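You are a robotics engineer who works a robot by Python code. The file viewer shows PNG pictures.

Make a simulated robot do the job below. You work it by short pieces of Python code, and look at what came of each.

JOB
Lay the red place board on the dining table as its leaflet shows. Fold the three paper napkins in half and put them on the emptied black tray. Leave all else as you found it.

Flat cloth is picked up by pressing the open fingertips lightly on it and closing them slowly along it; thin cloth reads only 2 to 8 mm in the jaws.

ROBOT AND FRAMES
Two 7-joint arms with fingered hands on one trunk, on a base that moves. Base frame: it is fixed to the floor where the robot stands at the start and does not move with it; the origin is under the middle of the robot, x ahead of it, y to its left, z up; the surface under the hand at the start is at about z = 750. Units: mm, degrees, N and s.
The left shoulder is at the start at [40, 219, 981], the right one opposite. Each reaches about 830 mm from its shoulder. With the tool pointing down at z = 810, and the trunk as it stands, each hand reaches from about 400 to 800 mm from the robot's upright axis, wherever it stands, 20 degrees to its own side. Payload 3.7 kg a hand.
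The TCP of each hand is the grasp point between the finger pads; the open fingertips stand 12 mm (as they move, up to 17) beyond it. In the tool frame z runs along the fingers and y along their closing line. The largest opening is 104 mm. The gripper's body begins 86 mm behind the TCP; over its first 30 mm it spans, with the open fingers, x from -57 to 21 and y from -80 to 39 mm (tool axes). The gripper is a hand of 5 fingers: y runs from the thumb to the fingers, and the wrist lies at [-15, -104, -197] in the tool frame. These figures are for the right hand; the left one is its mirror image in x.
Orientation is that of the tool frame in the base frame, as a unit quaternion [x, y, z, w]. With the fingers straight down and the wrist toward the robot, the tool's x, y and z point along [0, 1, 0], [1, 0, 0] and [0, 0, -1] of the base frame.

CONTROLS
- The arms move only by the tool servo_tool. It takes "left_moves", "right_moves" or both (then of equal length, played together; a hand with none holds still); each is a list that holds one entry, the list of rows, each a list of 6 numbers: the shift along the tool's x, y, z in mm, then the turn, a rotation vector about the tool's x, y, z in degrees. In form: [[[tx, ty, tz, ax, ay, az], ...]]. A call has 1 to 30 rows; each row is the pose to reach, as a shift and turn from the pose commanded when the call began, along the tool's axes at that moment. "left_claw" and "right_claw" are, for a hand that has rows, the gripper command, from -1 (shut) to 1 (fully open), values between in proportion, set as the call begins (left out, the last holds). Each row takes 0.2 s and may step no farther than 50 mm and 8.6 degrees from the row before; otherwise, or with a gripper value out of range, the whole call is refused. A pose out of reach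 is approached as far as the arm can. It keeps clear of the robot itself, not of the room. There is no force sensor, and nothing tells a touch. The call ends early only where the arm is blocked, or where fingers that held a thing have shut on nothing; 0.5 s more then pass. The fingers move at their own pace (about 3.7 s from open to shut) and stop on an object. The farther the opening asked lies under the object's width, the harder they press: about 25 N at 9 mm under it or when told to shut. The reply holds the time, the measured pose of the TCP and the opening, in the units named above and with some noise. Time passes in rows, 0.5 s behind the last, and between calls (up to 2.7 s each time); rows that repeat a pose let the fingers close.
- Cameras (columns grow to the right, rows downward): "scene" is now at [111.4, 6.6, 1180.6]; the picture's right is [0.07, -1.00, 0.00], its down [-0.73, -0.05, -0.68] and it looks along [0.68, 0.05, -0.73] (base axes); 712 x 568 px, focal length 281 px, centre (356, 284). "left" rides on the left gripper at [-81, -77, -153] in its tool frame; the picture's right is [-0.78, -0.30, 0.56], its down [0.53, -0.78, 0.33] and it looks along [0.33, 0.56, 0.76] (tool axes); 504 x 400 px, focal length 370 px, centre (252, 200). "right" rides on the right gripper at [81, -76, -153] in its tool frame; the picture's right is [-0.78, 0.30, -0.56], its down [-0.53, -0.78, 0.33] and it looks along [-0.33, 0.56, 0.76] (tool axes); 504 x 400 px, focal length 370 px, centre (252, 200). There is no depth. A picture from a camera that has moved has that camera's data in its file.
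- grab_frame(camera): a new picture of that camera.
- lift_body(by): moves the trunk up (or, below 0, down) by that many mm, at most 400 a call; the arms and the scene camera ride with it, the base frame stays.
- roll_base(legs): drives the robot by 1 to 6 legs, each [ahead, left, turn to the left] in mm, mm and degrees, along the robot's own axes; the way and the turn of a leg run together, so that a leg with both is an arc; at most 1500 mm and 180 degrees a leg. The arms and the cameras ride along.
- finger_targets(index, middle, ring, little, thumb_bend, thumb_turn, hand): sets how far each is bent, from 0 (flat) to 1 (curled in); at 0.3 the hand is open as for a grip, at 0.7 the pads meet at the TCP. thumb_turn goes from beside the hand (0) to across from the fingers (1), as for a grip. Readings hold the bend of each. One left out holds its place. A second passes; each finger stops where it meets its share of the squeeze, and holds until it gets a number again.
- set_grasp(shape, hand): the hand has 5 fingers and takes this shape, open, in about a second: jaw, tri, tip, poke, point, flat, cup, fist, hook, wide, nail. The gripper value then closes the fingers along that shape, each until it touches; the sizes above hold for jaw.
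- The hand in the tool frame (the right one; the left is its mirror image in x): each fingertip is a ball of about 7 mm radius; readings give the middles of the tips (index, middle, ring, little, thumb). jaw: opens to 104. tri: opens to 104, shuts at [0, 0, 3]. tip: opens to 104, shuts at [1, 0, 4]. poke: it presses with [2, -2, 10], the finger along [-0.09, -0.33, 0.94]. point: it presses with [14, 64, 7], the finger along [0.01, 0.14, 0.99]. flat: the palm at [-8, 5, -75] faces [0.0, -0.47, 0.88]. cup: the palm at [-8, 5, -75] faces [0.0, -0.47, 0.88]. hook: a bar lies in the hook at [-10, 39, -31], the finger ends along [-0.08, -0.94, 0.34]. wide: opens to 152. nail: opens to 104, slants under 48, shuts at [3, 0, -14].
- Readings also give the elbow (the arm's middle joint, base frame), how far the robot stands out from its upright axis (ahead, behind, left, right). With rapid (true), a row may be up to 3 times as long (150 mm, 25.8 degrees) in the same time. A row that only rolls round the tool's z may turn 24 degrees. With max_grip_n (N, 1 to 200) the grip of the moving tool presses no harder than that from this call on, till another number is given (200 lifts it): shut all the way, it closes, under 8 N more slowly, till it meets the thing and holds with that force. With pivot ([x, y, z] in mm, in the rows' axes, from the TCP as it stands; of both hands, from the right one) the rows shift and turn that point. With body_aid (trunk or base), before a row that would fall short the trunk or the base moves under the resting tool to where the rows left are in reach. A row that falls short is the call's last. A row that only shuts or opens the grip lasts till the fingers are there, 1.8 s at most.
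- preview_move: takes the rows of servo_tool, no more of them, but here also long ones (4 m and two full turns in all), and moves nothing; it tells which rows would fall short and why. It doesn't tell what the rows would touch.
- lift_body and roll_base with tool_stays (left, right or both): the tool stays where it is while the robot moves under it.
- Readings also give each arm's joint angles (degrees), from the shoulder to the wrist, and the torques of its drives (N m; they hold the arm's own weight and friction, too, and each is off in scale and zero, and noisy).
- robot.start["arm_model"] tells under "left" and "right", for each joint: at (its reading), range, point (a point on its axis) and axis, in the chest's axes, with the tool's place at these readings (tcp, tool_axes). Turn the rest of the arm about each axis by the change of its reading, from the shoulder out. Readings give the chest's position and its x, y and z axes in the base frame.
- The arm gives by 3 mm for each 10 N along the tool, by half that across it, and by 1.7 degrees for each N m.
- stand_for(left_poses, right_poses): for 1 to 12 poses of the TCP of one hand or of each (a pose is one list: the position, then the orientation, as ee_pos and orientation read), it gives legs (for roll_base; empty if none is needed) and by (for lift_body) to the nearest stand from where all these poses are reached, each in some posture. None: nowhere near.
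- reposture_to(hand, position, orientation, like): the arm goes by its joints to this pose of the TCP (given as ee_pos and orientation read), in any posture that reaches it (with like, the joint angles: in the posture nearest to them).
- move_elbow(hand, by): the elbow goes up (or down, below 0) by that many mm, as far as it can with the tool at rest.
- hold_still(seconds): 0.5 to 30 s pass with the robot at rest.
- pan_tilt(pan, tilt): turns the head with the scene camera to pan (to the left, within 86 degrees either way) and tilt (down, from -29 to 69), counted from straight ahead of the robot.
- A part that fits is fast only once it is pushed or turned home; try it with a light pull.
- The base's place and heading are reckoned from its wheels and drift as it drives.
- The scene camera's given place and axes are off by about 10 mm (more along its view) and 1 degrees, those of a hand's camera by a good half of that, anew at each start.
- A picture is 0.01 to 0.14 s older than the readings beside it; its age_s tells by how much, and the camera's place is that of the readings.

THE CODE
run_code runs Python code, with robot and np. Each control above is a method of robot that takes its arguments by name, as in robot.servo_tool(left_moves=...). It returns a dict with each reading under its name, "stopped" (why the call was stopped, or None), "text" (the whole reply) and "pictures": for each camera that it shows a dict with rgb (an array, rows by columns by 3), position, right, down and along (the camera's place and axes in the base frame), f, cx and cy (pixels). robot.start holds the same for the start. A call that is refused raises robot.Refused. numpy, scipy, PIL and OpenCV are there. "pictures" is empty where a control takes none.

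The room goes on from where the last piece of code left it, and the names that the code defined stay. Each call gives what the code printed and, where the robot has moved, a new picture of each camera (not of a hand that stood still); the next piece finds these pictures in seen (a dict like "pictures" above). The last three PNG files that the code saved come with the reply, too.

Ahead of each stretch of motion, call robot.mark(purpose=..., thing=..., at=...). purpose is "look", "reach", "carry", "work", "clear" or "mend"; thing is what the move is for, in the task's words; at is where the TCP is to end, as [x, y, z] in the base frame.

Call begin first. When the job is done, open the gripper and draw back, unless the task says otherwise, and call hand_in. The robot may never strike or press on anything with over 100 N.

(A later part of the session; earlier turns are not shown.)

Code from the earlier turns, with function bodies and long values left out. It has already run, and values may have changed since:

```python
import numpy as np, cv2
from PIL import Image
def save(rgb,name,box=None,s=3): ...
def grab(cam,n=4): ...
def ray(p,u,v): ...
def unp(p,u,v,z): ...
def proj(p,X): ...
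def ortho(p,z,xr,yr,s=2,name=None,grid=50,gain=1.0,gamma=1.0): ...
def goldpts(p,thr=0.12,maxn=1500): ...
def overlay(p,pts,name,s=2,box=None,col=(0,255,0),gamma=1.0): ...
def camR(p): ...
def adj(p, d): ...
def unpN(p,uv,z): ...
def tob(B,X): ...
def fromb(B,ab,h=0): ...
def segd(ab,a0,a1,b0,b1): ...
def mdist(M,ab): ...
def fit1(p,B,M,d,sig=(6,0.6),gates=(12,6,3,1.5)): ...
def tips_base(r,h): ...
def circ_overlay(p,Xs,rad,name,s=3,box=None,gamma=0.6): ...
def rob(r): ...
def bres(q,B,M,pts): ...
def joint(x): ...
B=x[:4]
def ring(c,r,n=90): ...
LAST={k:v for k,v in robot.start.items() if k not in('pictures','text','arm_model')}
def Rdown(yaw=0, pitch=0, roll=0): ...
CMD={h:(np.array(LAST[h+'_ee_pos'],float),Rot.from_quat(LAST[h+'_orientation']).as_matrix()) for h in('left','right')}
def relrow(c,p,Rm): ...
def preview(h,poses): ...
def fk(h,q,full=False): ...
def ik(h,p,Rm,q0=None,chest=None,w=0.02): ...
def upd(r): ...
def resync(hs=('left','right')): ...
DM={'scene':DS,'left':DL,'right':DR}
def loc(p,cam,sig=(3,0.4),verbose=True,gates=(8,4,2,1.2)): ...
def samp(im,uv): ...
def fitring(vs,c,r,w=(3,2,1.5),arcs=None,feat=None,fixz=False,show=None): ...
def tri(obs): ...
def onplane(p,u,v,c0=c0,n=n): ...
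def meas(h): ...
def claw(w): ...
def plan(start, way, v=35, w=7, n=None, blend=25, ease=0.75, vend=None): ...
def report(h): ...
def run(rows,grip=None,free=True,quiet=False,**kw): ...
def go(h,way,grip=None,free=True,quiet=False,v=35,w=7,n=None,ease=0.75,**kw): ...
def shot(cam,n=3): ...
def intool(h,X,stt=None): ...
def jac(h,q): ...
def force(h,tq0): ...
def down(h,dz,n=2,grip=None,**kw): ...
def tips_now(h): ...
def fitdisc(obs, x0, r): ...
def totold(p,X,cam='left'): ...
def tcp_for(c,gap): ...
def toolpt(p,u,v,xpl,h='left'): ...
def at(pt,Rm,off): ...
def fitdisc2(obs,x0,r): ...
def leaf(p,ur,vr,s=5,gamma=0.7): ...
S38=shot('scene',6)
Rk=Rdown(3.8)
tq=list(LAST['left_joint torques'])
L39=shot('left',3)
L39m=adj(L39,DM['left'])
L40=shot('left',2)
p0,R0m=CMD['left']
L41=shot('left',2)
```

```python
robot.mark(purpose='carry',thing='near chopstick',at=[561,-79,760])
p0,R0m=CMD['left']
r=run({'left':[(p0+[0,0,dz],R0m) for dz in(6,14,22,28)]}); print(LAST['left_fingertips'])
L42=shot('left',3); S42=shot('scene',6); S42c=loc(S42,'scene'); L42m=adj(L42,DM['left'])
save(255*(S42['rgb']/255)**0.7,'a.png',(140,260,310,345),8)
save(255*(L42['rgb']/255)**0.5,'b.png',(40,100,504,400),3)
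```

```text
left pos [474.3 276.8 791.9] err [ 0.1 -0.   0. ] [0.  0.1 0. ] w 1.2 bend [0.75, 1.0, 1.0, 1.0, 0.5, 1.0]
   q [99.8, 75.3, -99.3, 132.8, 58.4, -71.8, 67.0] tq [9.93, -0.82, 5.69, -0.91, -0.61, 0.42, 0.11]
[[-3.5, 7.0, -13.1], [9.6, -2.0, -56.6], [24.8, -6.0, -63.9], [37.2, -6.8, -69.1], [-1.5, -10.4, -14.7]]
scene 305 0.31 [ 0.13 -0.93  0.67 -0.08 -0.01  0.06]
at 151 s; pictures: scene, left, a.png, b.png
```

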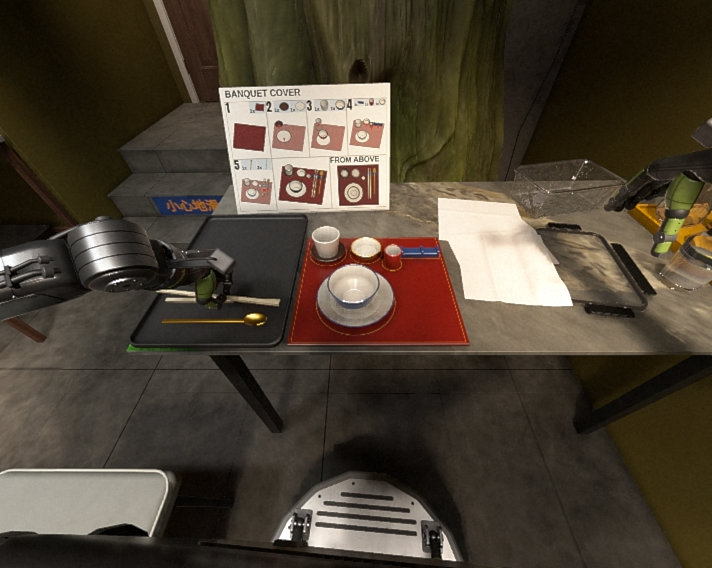

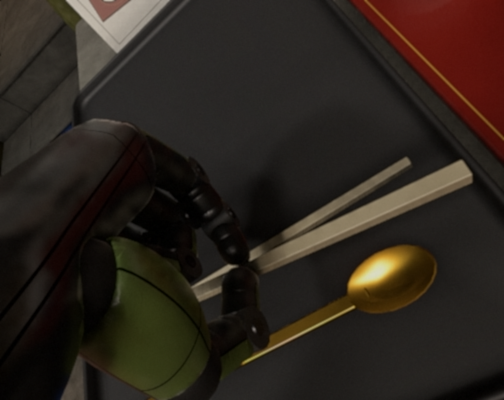

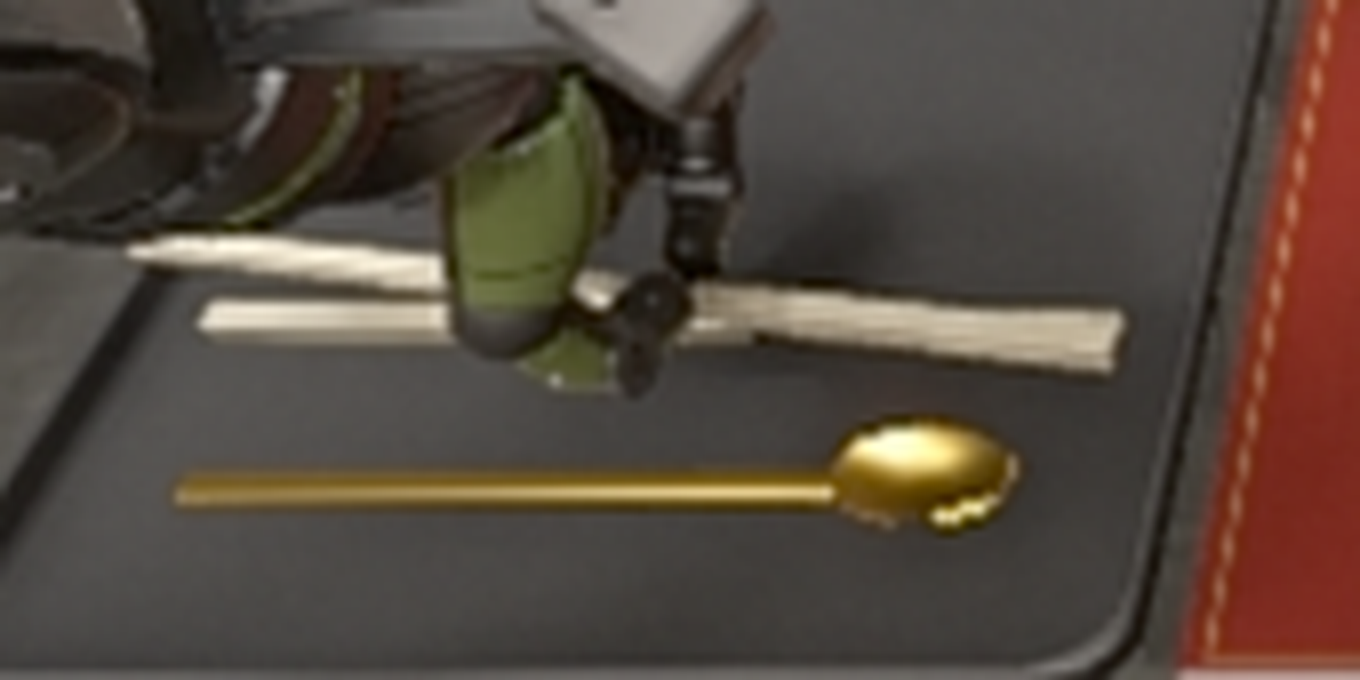

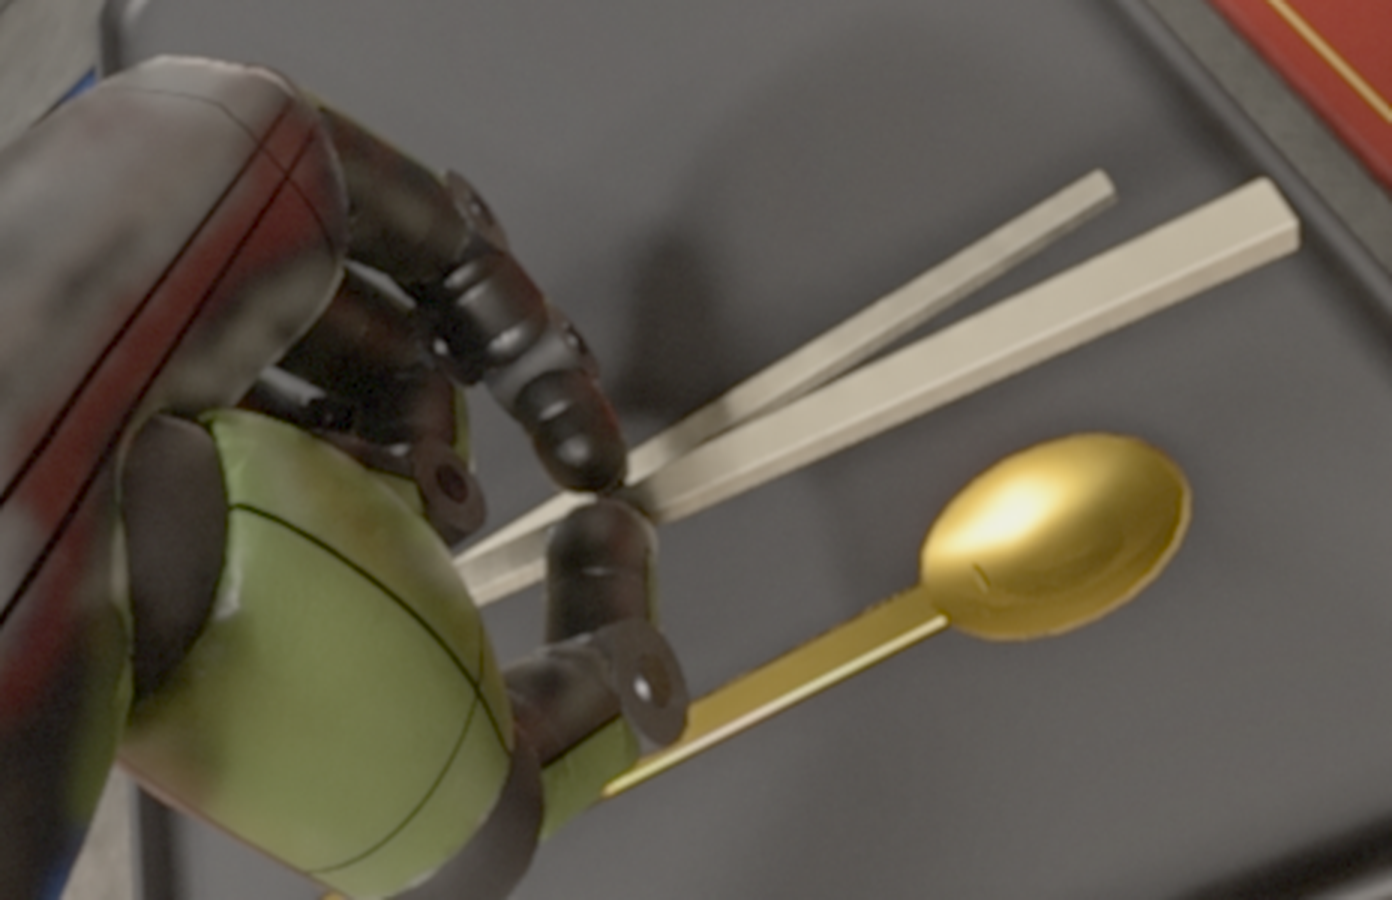

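```python
E,e=tri([(L42m,467.7,166.2),(S42c,279.8,302.0)]); print(E,e,intool('left',E))
def rayplane(p,u,v,c0,n):
    o,d=ray(p,u,v); return o+d*((c0-o)@n)/(d@n)
# line of the top face from the two views: intersect the two back-projected planes
def bplane(p,a,b):
    o,d1=ray(p,*a);_,d2=ray(p,*b);n=np.cross(d1,d2);return o,n/np.linalg.norm(n)
o1,n1=bplane(L42m,(467.7,166.2),(40+660/3,100+481/3)); o2,n2=bplane(S42c,(279.8,302.0),(140+180/8,260+245/8))
d=np.cross(n1,n2);d/=np.linalg.norm(d); d*=np.sign(d[1]); print(d,np.degrees(np.arcsin(d[2])),np.degrees(np.arctan2(d[0],d[1])),np.degrees(np.arcsin(np.linalg.norm(np.cross(n1,n2)))))
for z in (800,803,806): print(z,unp(L42m,467.7,166.2,z).round(1),unp(S42c,279.8,302,z).round(1),unp(L42m,260,260.3,z).round(1),unp(S42c,156,291,z).round(1))
```

```text
[474.06573806 172.47131414 789.66920413] [array([ 0. , -1.2]), array([-0.1,  0.2])] [-104.08272613   -7.16022956    2.24126225]
[ 0.05649005  0.9983994  -0.00274053] -0.15702123165415005 3.238377587711854 13.777670726510678
800 [469.2 174.1 800. ] [466.4 167.9 800. ] [474.2 264.6 800. ] [477.1 406.5 800. ]
803 [467.9 174.5 803. ] [464.  166.6 803. ] [472.8 263.1 803. ] [474.6 403.4 803. ]
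806 [466.6 174.9 806. ] [461.7 165.4 806. ] [471.4 261.5 806. ] [472.2 400.3 806. ]
at 151 s; pictures: none, as the robot has not moved
```

```python
def crop(p,box,s,g=0.5): return cv2.resize((255*(np.clip(p['rgb'],0,255)/255)**g).astype(np.uint8)[box[1]:box[3],box[0]:box[2]],None,fx=s,fy=s,interpolation=cv2.INTER_CUBIC)
Image.fromarray(np.concatenate([crop(p,(420,120,490,200),7) for p in(L40,L41,L42)],1)).save('a.png')
Image.fromarray(np.concatenate([crop(p,(240,285,300,325),11,0.8) for p in(S38,S42)],1)).save('b.png')
a=ortho(adj(L40,DM['left']),763.5,(450,500),(160,280),6,None,gamma=0.6); b=ortho(L42m,804.5,(450,500),(160,280),6,None,gamma=0.6)
Image.fromarray(np.concatenate([a,b],0)).save('c.png')
```

```text
at 151 s; pictures: a.png, b.png, c.png
```

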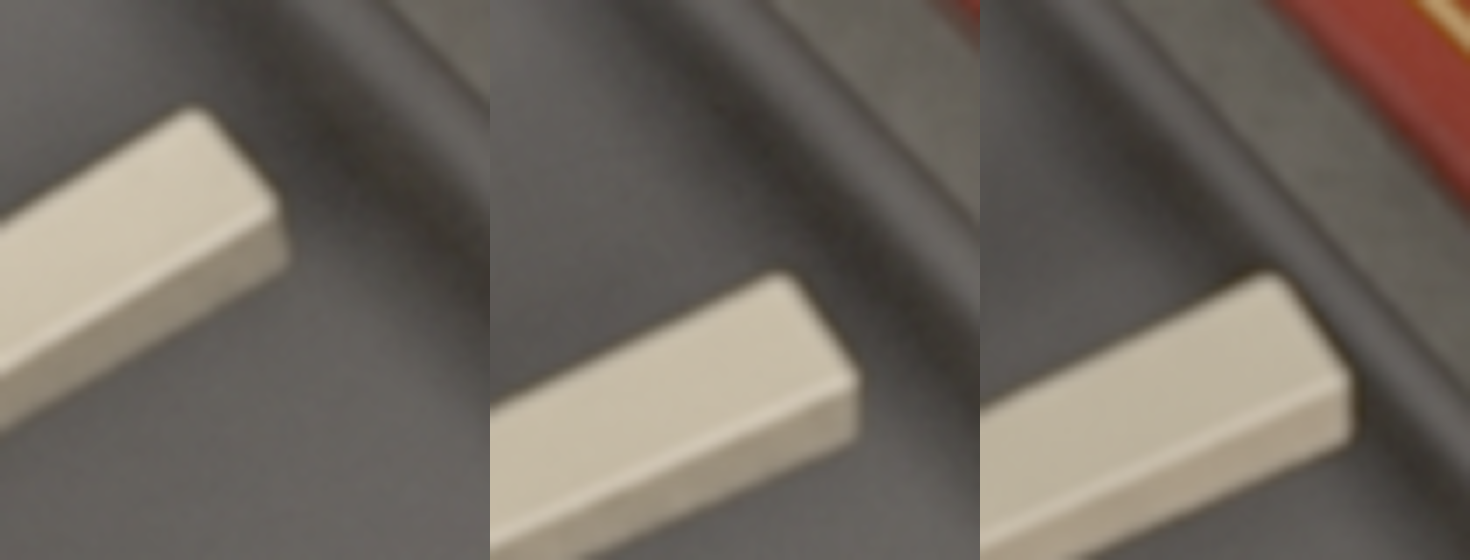

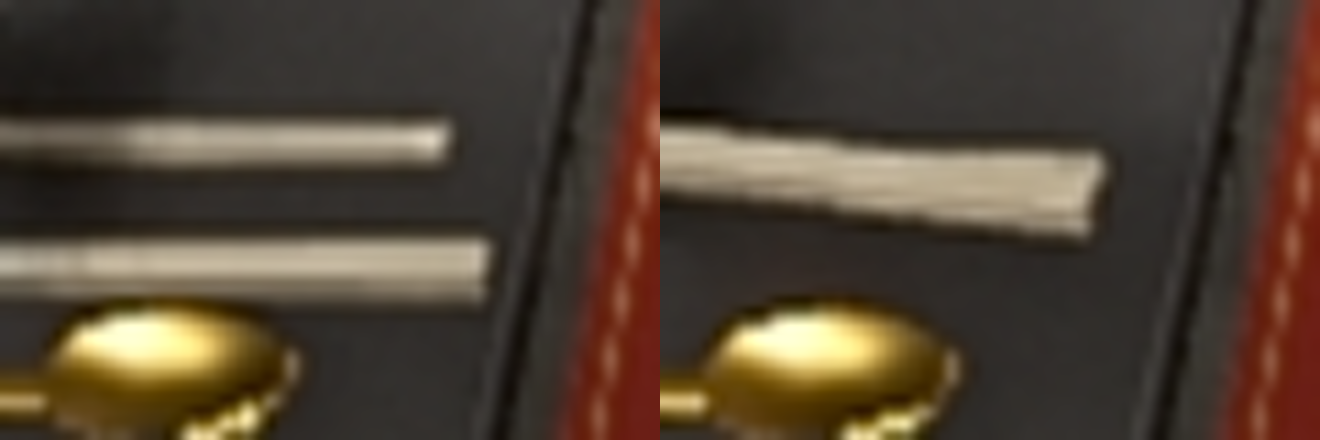

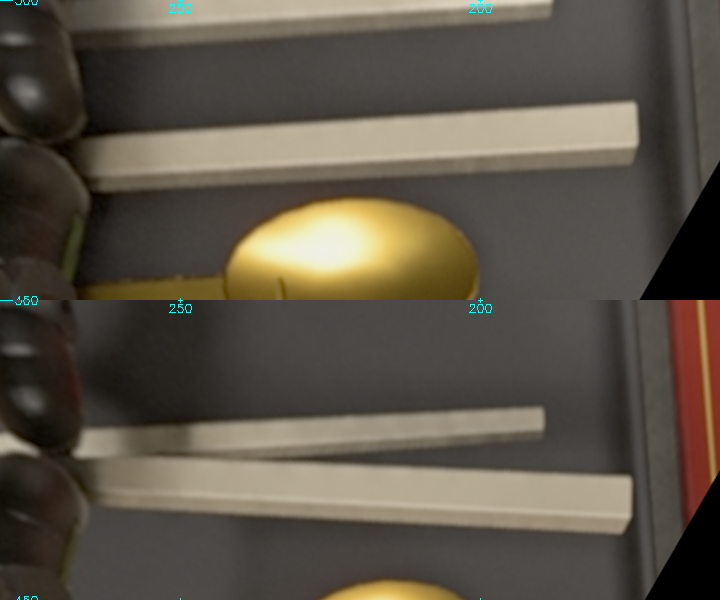

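```python
G=fromb(B,[-3,-79]); Rq=Rdown(-81.2); pin=np.array([-2.8,-1.7,0])
t=at(G,Rq,pin); print(t)
way=[((476,272,822),Rk,16),((520,120,842),Rdown(-45),32),((t[0]-4,t[1]+10,835),Rq,30),((t[0]-2,t[1],785),Rq,18)]
rows=plan(CMD['left'],way); print(len(rows),preview('left',rows).split('\n')[0])
r=run({'left':rows}); print(LAST['left_fingertips'])
L43=shot('left',3); S43=shot('scene',6); S43c=loc(S43,'scene'); L43c=loc(L43,'left')
save(255*(S43['rgb']/255)**0.7,'a.png',(370,215,480,345),8)
ortho(L43c,796,(440,720),(-170,-10),4,'b.png',gamma=0.6)
```

```text
[570.66448246 -80.40823427 759.61839991]
20 every row is in reach
left pos [569.2 -80.7 784.5] err [ 0.5 -0.3 -0.5] [ 0.2 -0.1  0. ] w 0.4 bend [0.75, 1.0, 1.0, 1.0, 0.5, 1.0]
   q [89.9, 13.5, -89.4, 74.8, 103.8, -56.0, -24.0] tq [19.32, 0.65, 6.64, -0.23, 0.22, 0.64, 0.21]
[[-3.5, 7.0, -13.1], [9.6, -2.0, -56.6], [25.8, -4.6, -64.0], [37.2, -6.8, -69.1], [-3.3, -10.4, -14.6]]
scene 292 0.32 [ 0.53 -0.54  0.54 -0.03 -0.06  0.02]
left 515 0.08 [-3.1   2.22  2.16  0.35 -0.2  -0.16]
at 156 s; pictures: scene, left, a.png, b.png
```

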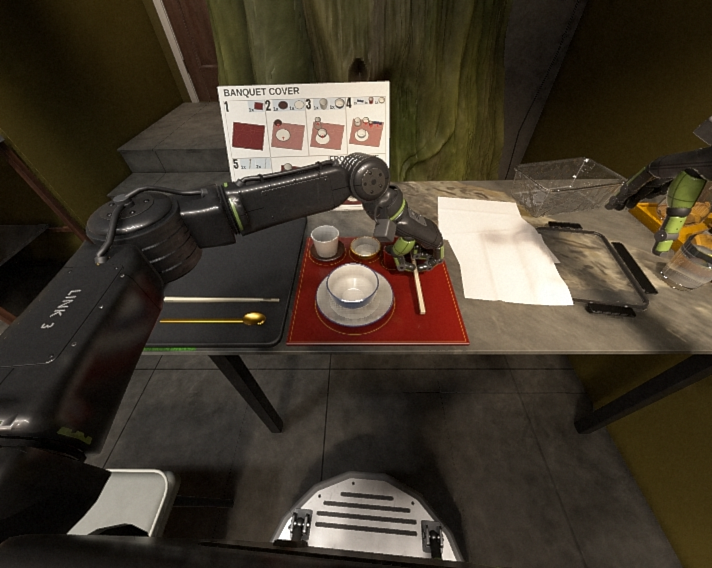

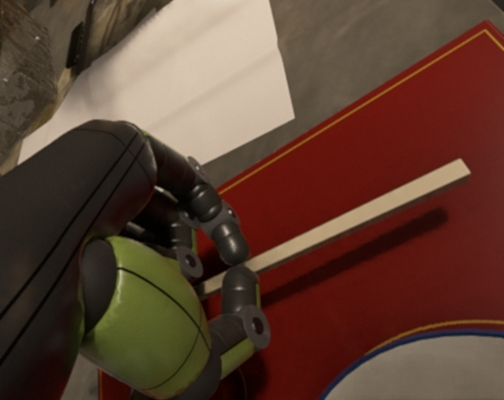

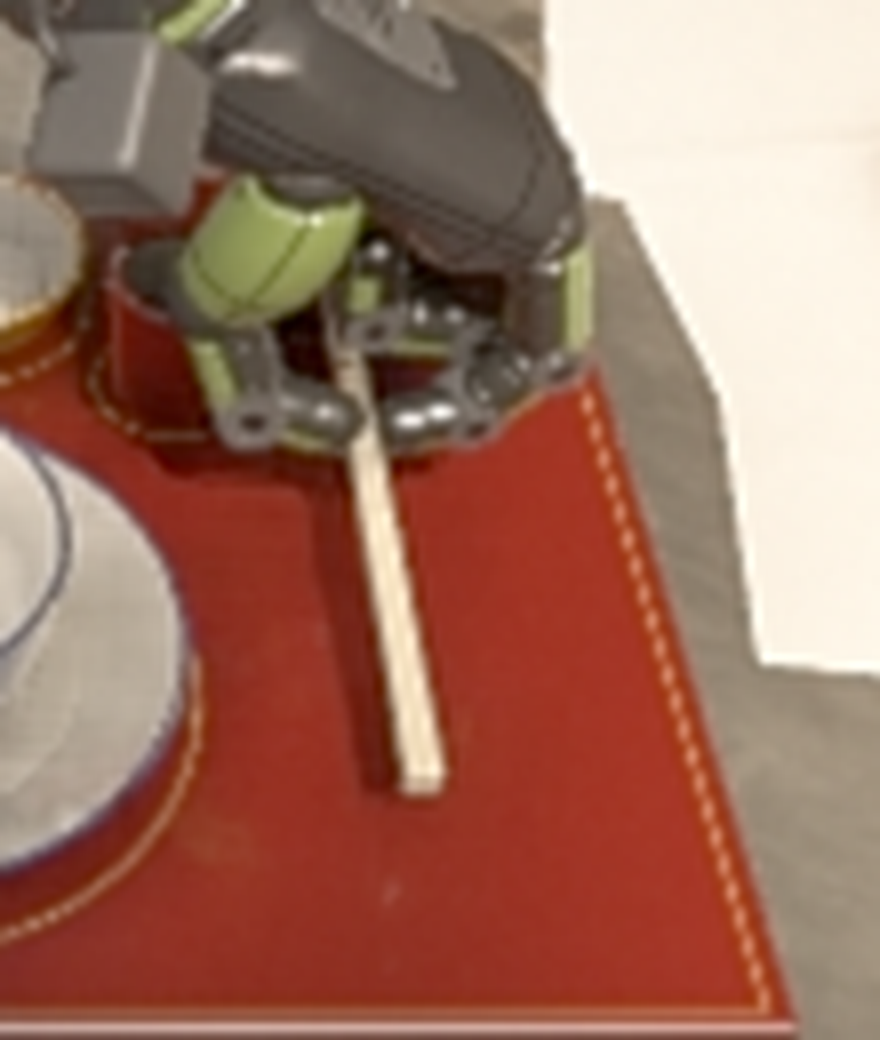

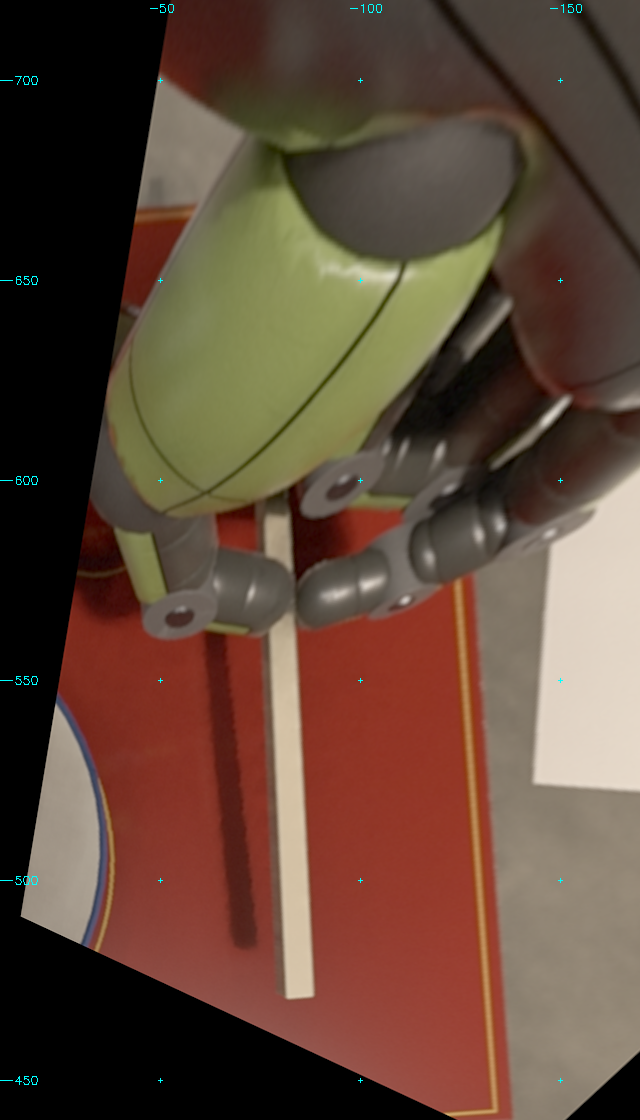

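```python
def stickline(pa,a1,a2,pb,b1,b2):
    o1,n1=bplane(pa,a1,a2); o2,n2=bplane(pb,b1,b2); d=np.cross(n1,n2); s=np.linalg.norm(d); d/=s; d*=np.sign(d[0])
    o,dd=ray(pa,*a1); E=o+dd*((o2-o)@n2)/(dd@n2); return E,d,np.degrees(np.arcsin(s))
ua=proj(L43c,[470.7,-85,796]); ub=proj(L43c,[555,-80.9,796])
E,e=tri([(L43c,*ua),(S43c,422.9,312.3)]); print(E,e,tob(B,E))
E2,d,ang=stickline(L43c,ua,ub,S43c,(422.9,312.3),(416.4,273)); print(E2,d,ang,'yaw',np.degrees(np.arctan2(d[1],d[0])),'tilt',np.degrees(np.arcsin(d[2])))
pm_,_=meas('left'); print(totold(L43,pm_)-pm_)
for z in (790,793,796): print(z,tob(B,unp(L43c,*ua,z)).round(1),tob(B,unp(S43c,422.9,312.3,z)).round(1),'|',tob(B,unp(L43c,*ub,z)).round(1),tob(B,unp(S43c,416.4,273,z)).round(1))
```

```text
[469.70376578 -88.63621815 786.46694316] [array([1.2, 1.3]), array([ 0.4, -0.1])] [-101.35950802  -81.50209543]
[470.4830906  -86.09282072 793.59729005] [0.99880277 0.04891282 0.00074421] 9.715392250256379 yaw 2.8036174795732545 tilt 0.04264023268745425
[-4.39594295  0.84837472  0.18213782]
790 [-100.8  -80.6] [-104.3  -79.9] | [-12.7 -82.6] [ -7.1 -82. ]
793 [-100.5  -79.3] [-106.6  -79. ] | [-14.2 -81.2] [-10.1 -81.2]
796 [-100.1  -77.9] [-108.9  -78.2] | [-15.7 -79.8] [-13.1 -80.3]
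at 156 s; pictures: none, as the robot has not moved
```

```python
p0,R0m=CMD['left']; tq=list(LAST['left_joint torques'])
r=go('left',[((p0[0]-2,p0[1]+1,770),R0m,10),((p0[0]-2,p0[1]+1,761),R0m,5)],free=False); print(force('left',tq),LAST['left_fingertips'])
L44=shot('left',3); S44=shot('scene',6); S44c=loc(S44,'scene'); L44c=loc(L44,'left')
save(255*(S44['rgb']/255)**0.7,'a.png',(370,215,480,345),8)
ortho(L44c,769,(440,720),(-170,-10),4,'b.png',gamma=0.6)
```

```text
left pos [567.5 -79.4 762.3] err [0.7 0.1 1.3] [-0.  -0.1  0.1] w 1.2 bend [0.75, 1.0, 1.0, 1.0, 0.5, 1.0]
   q [88.5, 13.9, -91.6, 75.5, 103.4, -53.1, -24.5] tq [17.04, -0.24, 5.56, -1.1, 0.0, 0.49, 0.16]
[-0.82240714  0.91717372  3.97731177] [[-3.5, 7.0, -13.1], [9.6, -2.0, -56.6], [25.8, -4.6, -64.0], [37.2, -6.8, -69.1], [-3.3, -10.4, -14.6]]
scene 266 0.29 [ 0.41 -0.36  0.68 -0.03 -0.05 -0.04]
left 531 0.17 [-3.38  2.57  2.28  0.49 -0.1  -0.18]
at 158 s; pictures: scene, left, a.png, b.png
```

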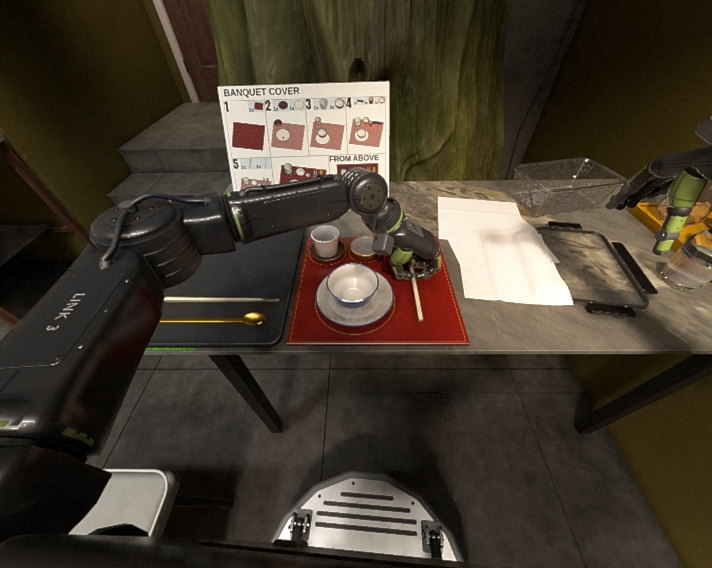

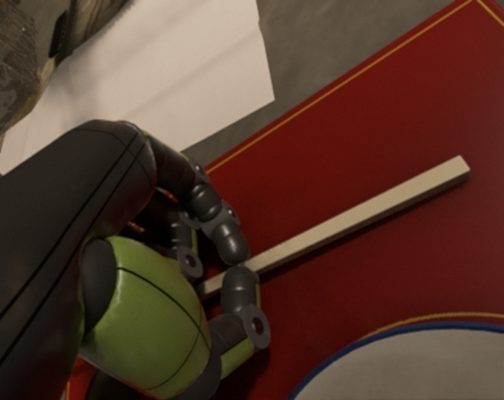

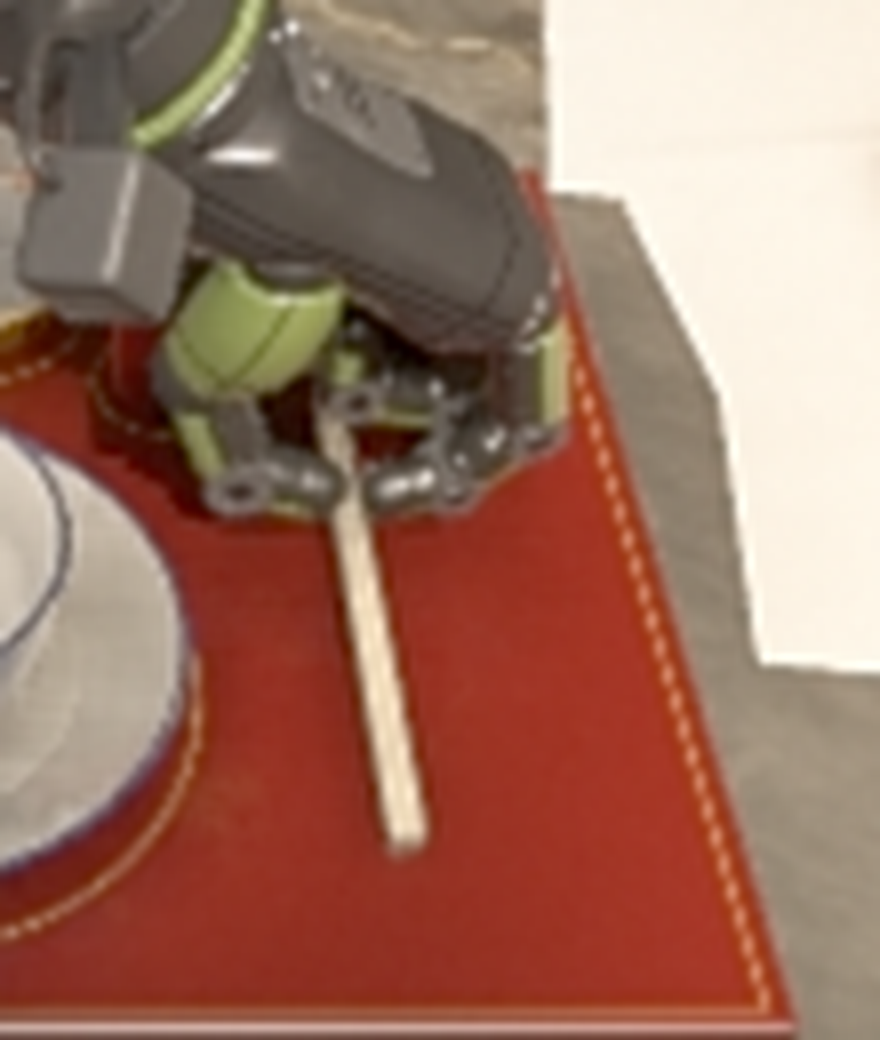

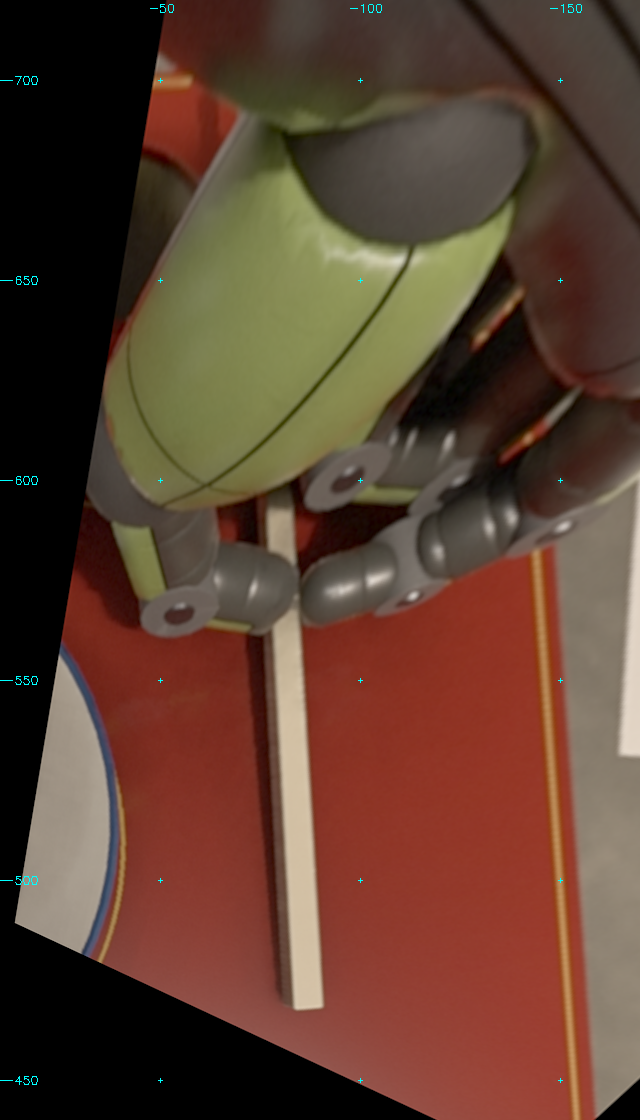

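```python
p0=CMD['left'][0]+[0,0,1.0]; R0m=CMD['left'][1]
robot.mark(purpose='clear',thing='near chopstick',at=[565,-75,830])
r=run({'left':[(p0,R0m)]*4},{'left':claw(17)},free=False,quiet=True,max_grip_n=200); print(LAST['left_width'])
Rs=Rdown(-176)
way=[(p0+[0,0,25],R0m,14),((560,-60,835),Rdown(-85),26),((480,170,838),Rdown(-140),36),((446,277,785),Rs,26)]
rows=plan(CMD['left'],way); print(len(rows),preview('left',rows).split('\n')[0])
print(ik('left',(446,277,785),Rs,q0=[89,52,-91,94,117,-113,-128]),ik('left',(446,277,750),Rs,q0=[89,52,-91,94,117,-113,-128]))
print(preview('left',rows+[((446,277,749),Rs)]).split('\n')[0])
```

```text
16.8
18 every row is in reach
(array([  94.,   49.,  -95.,   90.,  120., -113., -130.]), 0.0) (array([  87.,   49.,  -92.,   90.,  115., -112., -131.]), 0.0)
every row is in reach
at 159 s; pictures: scene, left
```

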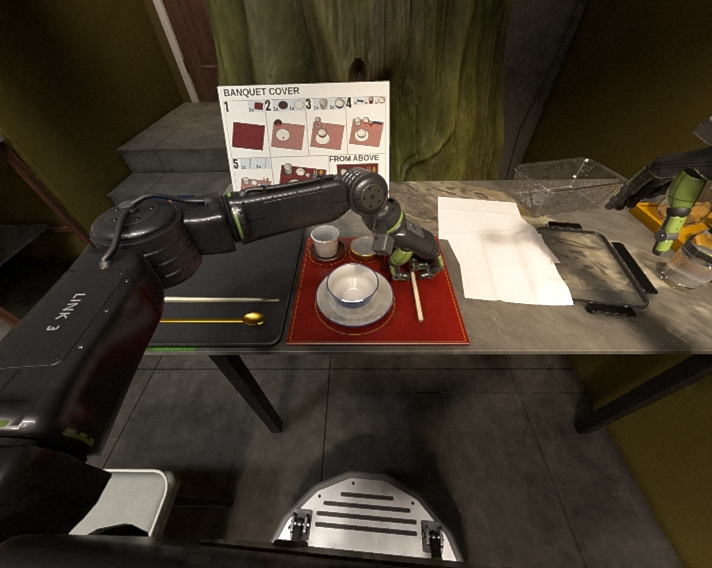

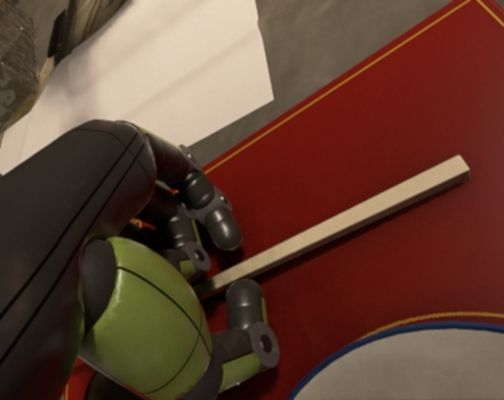

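```python
robot.mark(purpose='reach',thing='spoon',at=[446,277,750])
r=run({'left':rows}); print(LAST['left_fingertips'],LAST['left_elbow'])
L45=shot('left',4); S45=shot('scene',8); S45c=loc(S45,'scene'); L45m=adj(L45,DM['left'])
ortho(L45m,760,(400,540),(160,420),5,'a.png',gamma=0.6)
ortho(S45c,772,(440,720),(-170,-10),4,'b.png',gamma=0.7)
```

```text
left pos [445.7 276.8 784.8] err [-0.3 -0.2 -0.2] [-0.2  0.1  0.3] w 16.8 bend [0.72, 0.93, 0.95, 0.96, 0.5, 1.0]
   q [95.5, 49.4, -97.8, 90.6, 121.1, -111.7, -130.4] tq [14.97, -1.11, 5.56, -0.63, 0.45, -0.33, 0.24]
[[-2.9, 15.8, -13.2], [9.1, -4.3, -48.4], [25.7, -7.0, -55.3], [35.8, -8.0, -61.7], [-3.5, -16.6, -15.3]] [316.1, 447.1, 1000.1]
scene 308 0.33 [ 0.26 -0.67  0.04 -0.05 -0.02  0.1 ]
at 164 s; pictures: scene, left, a.png, b.png
```

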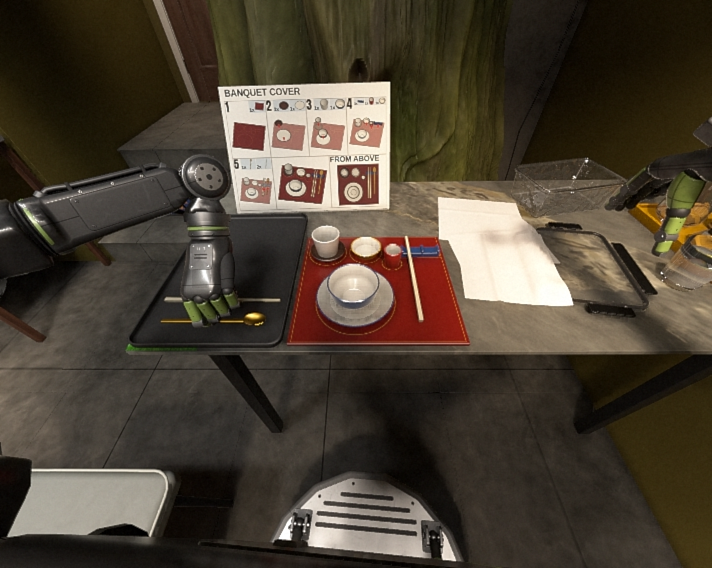

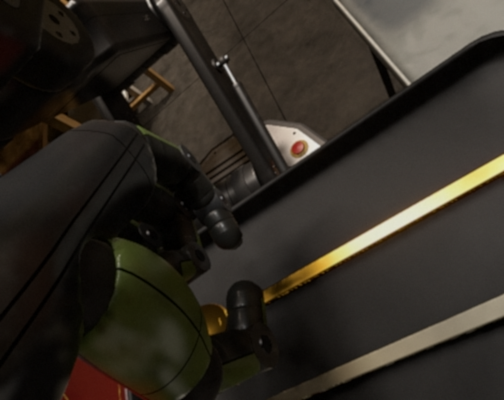

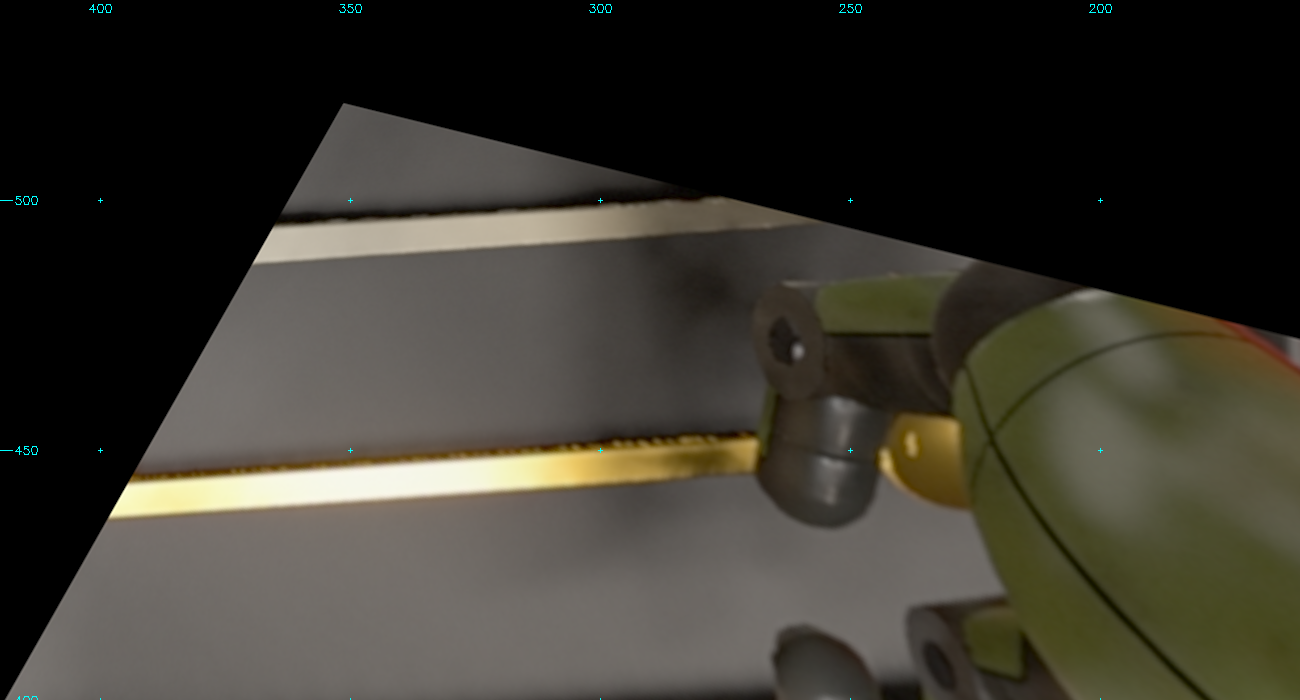

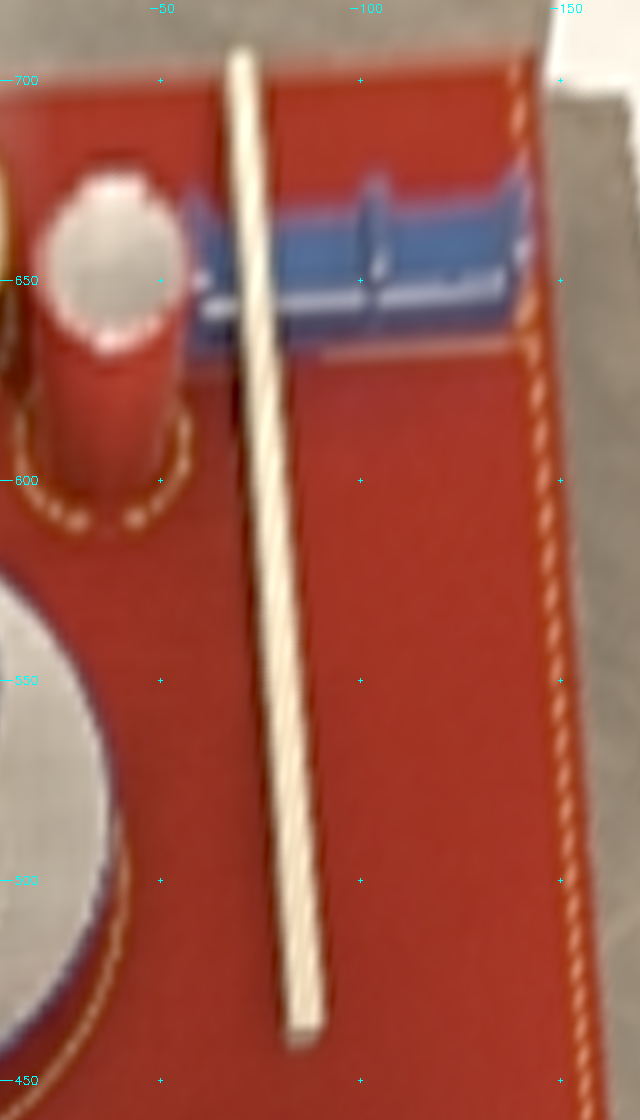

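```python
tq=list(LAST['left_joint torques'])
r=go('left',[((448,279,762),Rs,12),((448,279,747.5),Rs,5)],free=False); print(force('left',tq),LAST['left_fingertips'])
L46=shot('left',2)
circ_overlay(adj(L46,DM['left']),tips_base(LAST,'left'),7,'a.png',5,(120,150,370,380),gamma=0.5)
```

```text
left pos [448.  279.2 748. ] err [0.  0.2 0.5] [-0.2  0.1  0.3] w 17.2 bend [0.73, 0.93, 0.95, 0.96, 0.5, 1.0]
   q [94.8, 48.6, -103.5, 89.4, 119.6, -106.6, -134.0] tq [14.38, 0.35, 5.17, -0.64, 0.38, -0.36, 0.13]
[ 0.50557464 -0.43392261  1.2906304 ] [[-2.2, 16.0, -14.1], [9.1, -4.3, -48.4], [25.7, -7.0, -55.3], [35.8, -8.0, -61.7], [-3.5, -16.6, -15.3]]
at 165 s; pictures: scene, left, a.png
```

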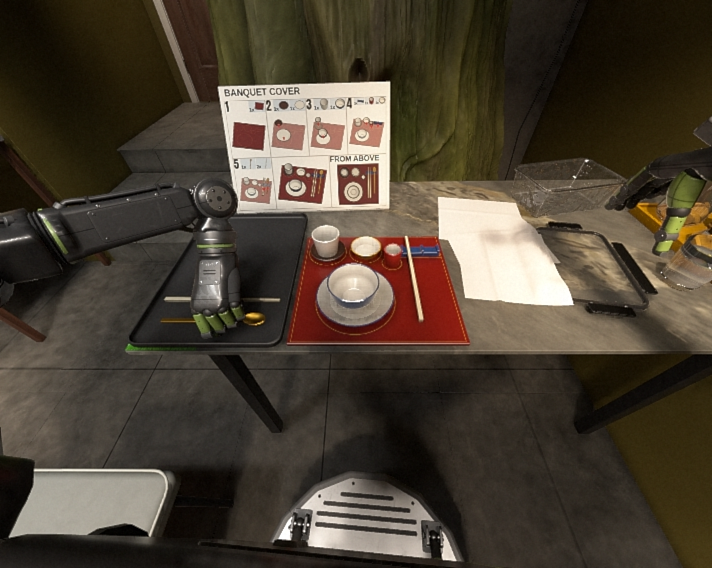

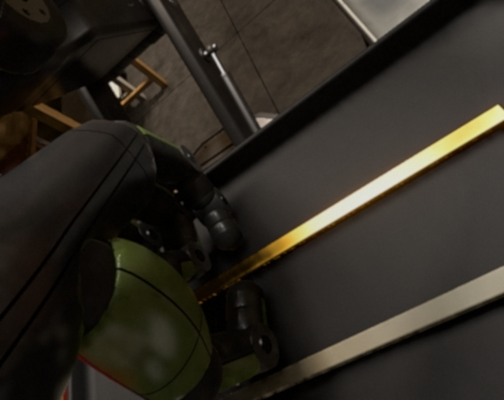

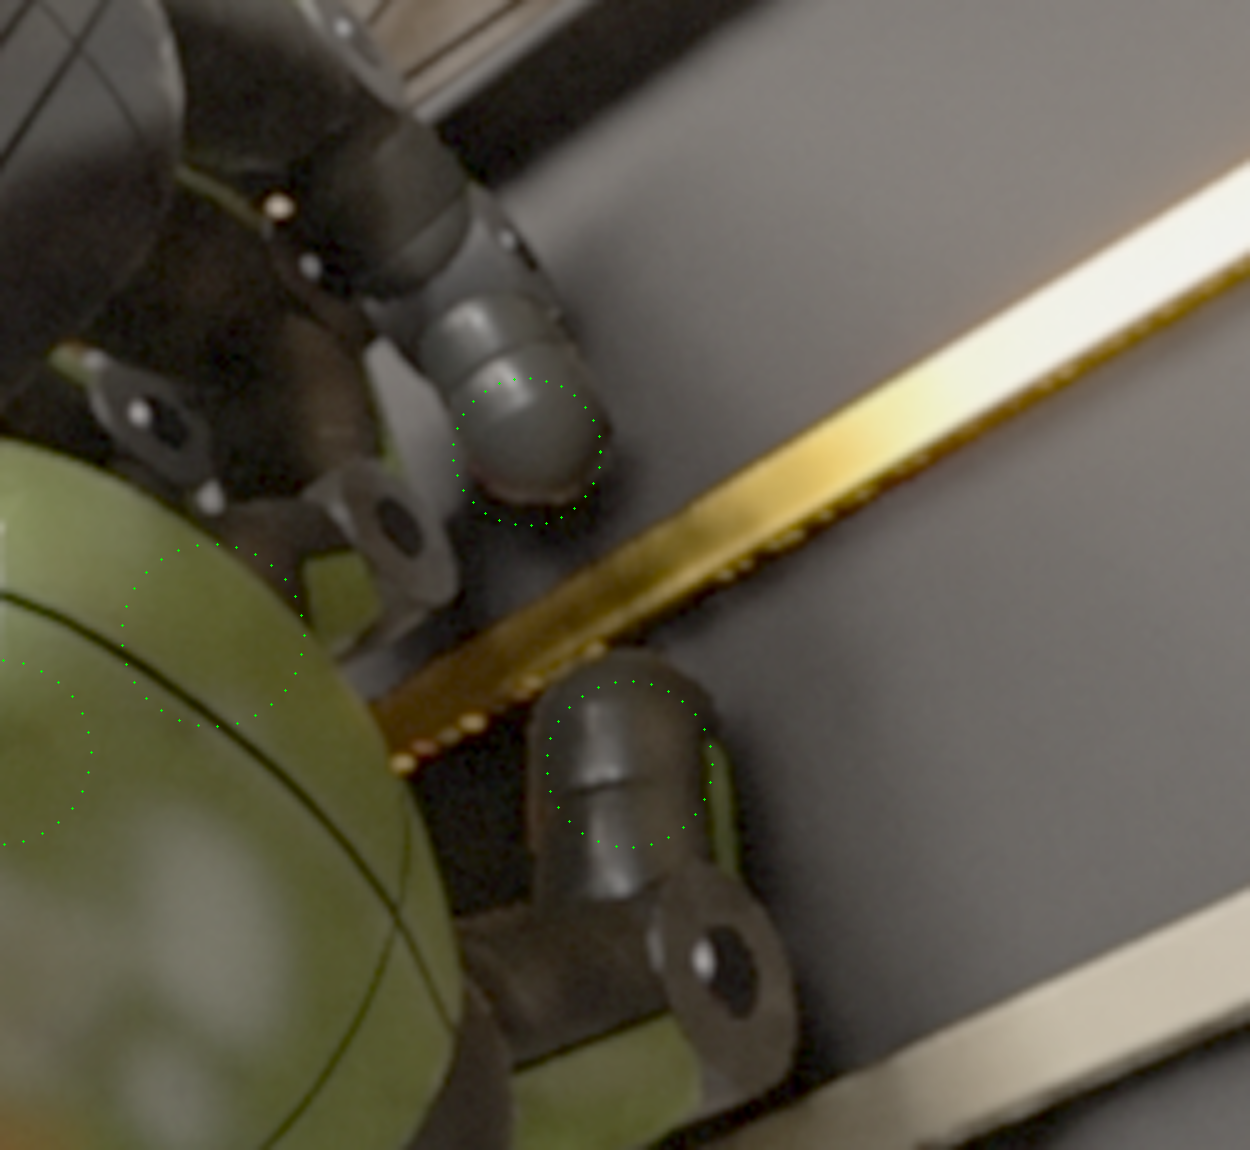

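```python
p0,R0m=CMD['left']; p0=p0+[0,0,-1.5]
r=run({'left':[(p0,R0m)]*6},{'left':-1},free=False,max_grip_n=6); print(LAST['left_fingertips'])
L47=shot('left',2)
robot.mark(purpose='carry',thing='spoon',at=[612,-128,762])
r=run({'left':[(p0+[0,0,dz],R0m) for dz in(4,10,18,26,34)]}); print(LAST['left_fingertips'])
L48=shot('left',2); S48=shot('scene',6); S48c=loc(S48,'scene')
Image.fromarray(np.concatenate([crop(p,(150,60,504,380),2) for p in(L47,L48)],1)).save('a.png')
save(255*(S48['rgb']/255)**0.7,'b.png',(140,260,310,345),8)
```

```text
left pos [448.2 278.8 747.6] err [ 0.2 -0.2  1.6] [-0.2  0.1  0.3] w 4.3 bend [0.76, 0.98, 1.0, 1.0, 0.5, 1.0]
   q [94.7, 48.6, -103.4, 89.3, 119.5, -106.5, -134.0] tq [13.8, -0.36, 4.35, -0.64, 0.18, -0.05, 0.15]
[[-3.4, 7.3, -13.5], [7.8, -3.2, -54.4], [23.9, -7.1, -62.3], [35.2, -7.2, -67.6], [-3.6, -12.2, -14.8]]
left pos [447.4 279.  779.8] err [-0.6  0.  -0.2] [-0.2  0.1  0.3] w 3.5 bend [0.75, 1.0, 1.0, 1.0, 0.5, 1.0]
   q [97.4, 49.2, -101.4, 90.1, 121.7, -110.2, -132.1] tq [14.82, -1.37, 5.5, -1.07, 0.5, -0.47, 0.15]
[[-3.4, 7.3, -13.5], [8.1, -2.4, -58.3], [24.3, -3.7, -66.4], [36.3, -5.2, -71.2], [-3.6, -12.2, -14.8]]
scene 304 0.29 [ 0.09 -1.05  0.22 -0.09  0.    0.08]
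at 169 s; pictures: scene, left, a.png, b.png
```

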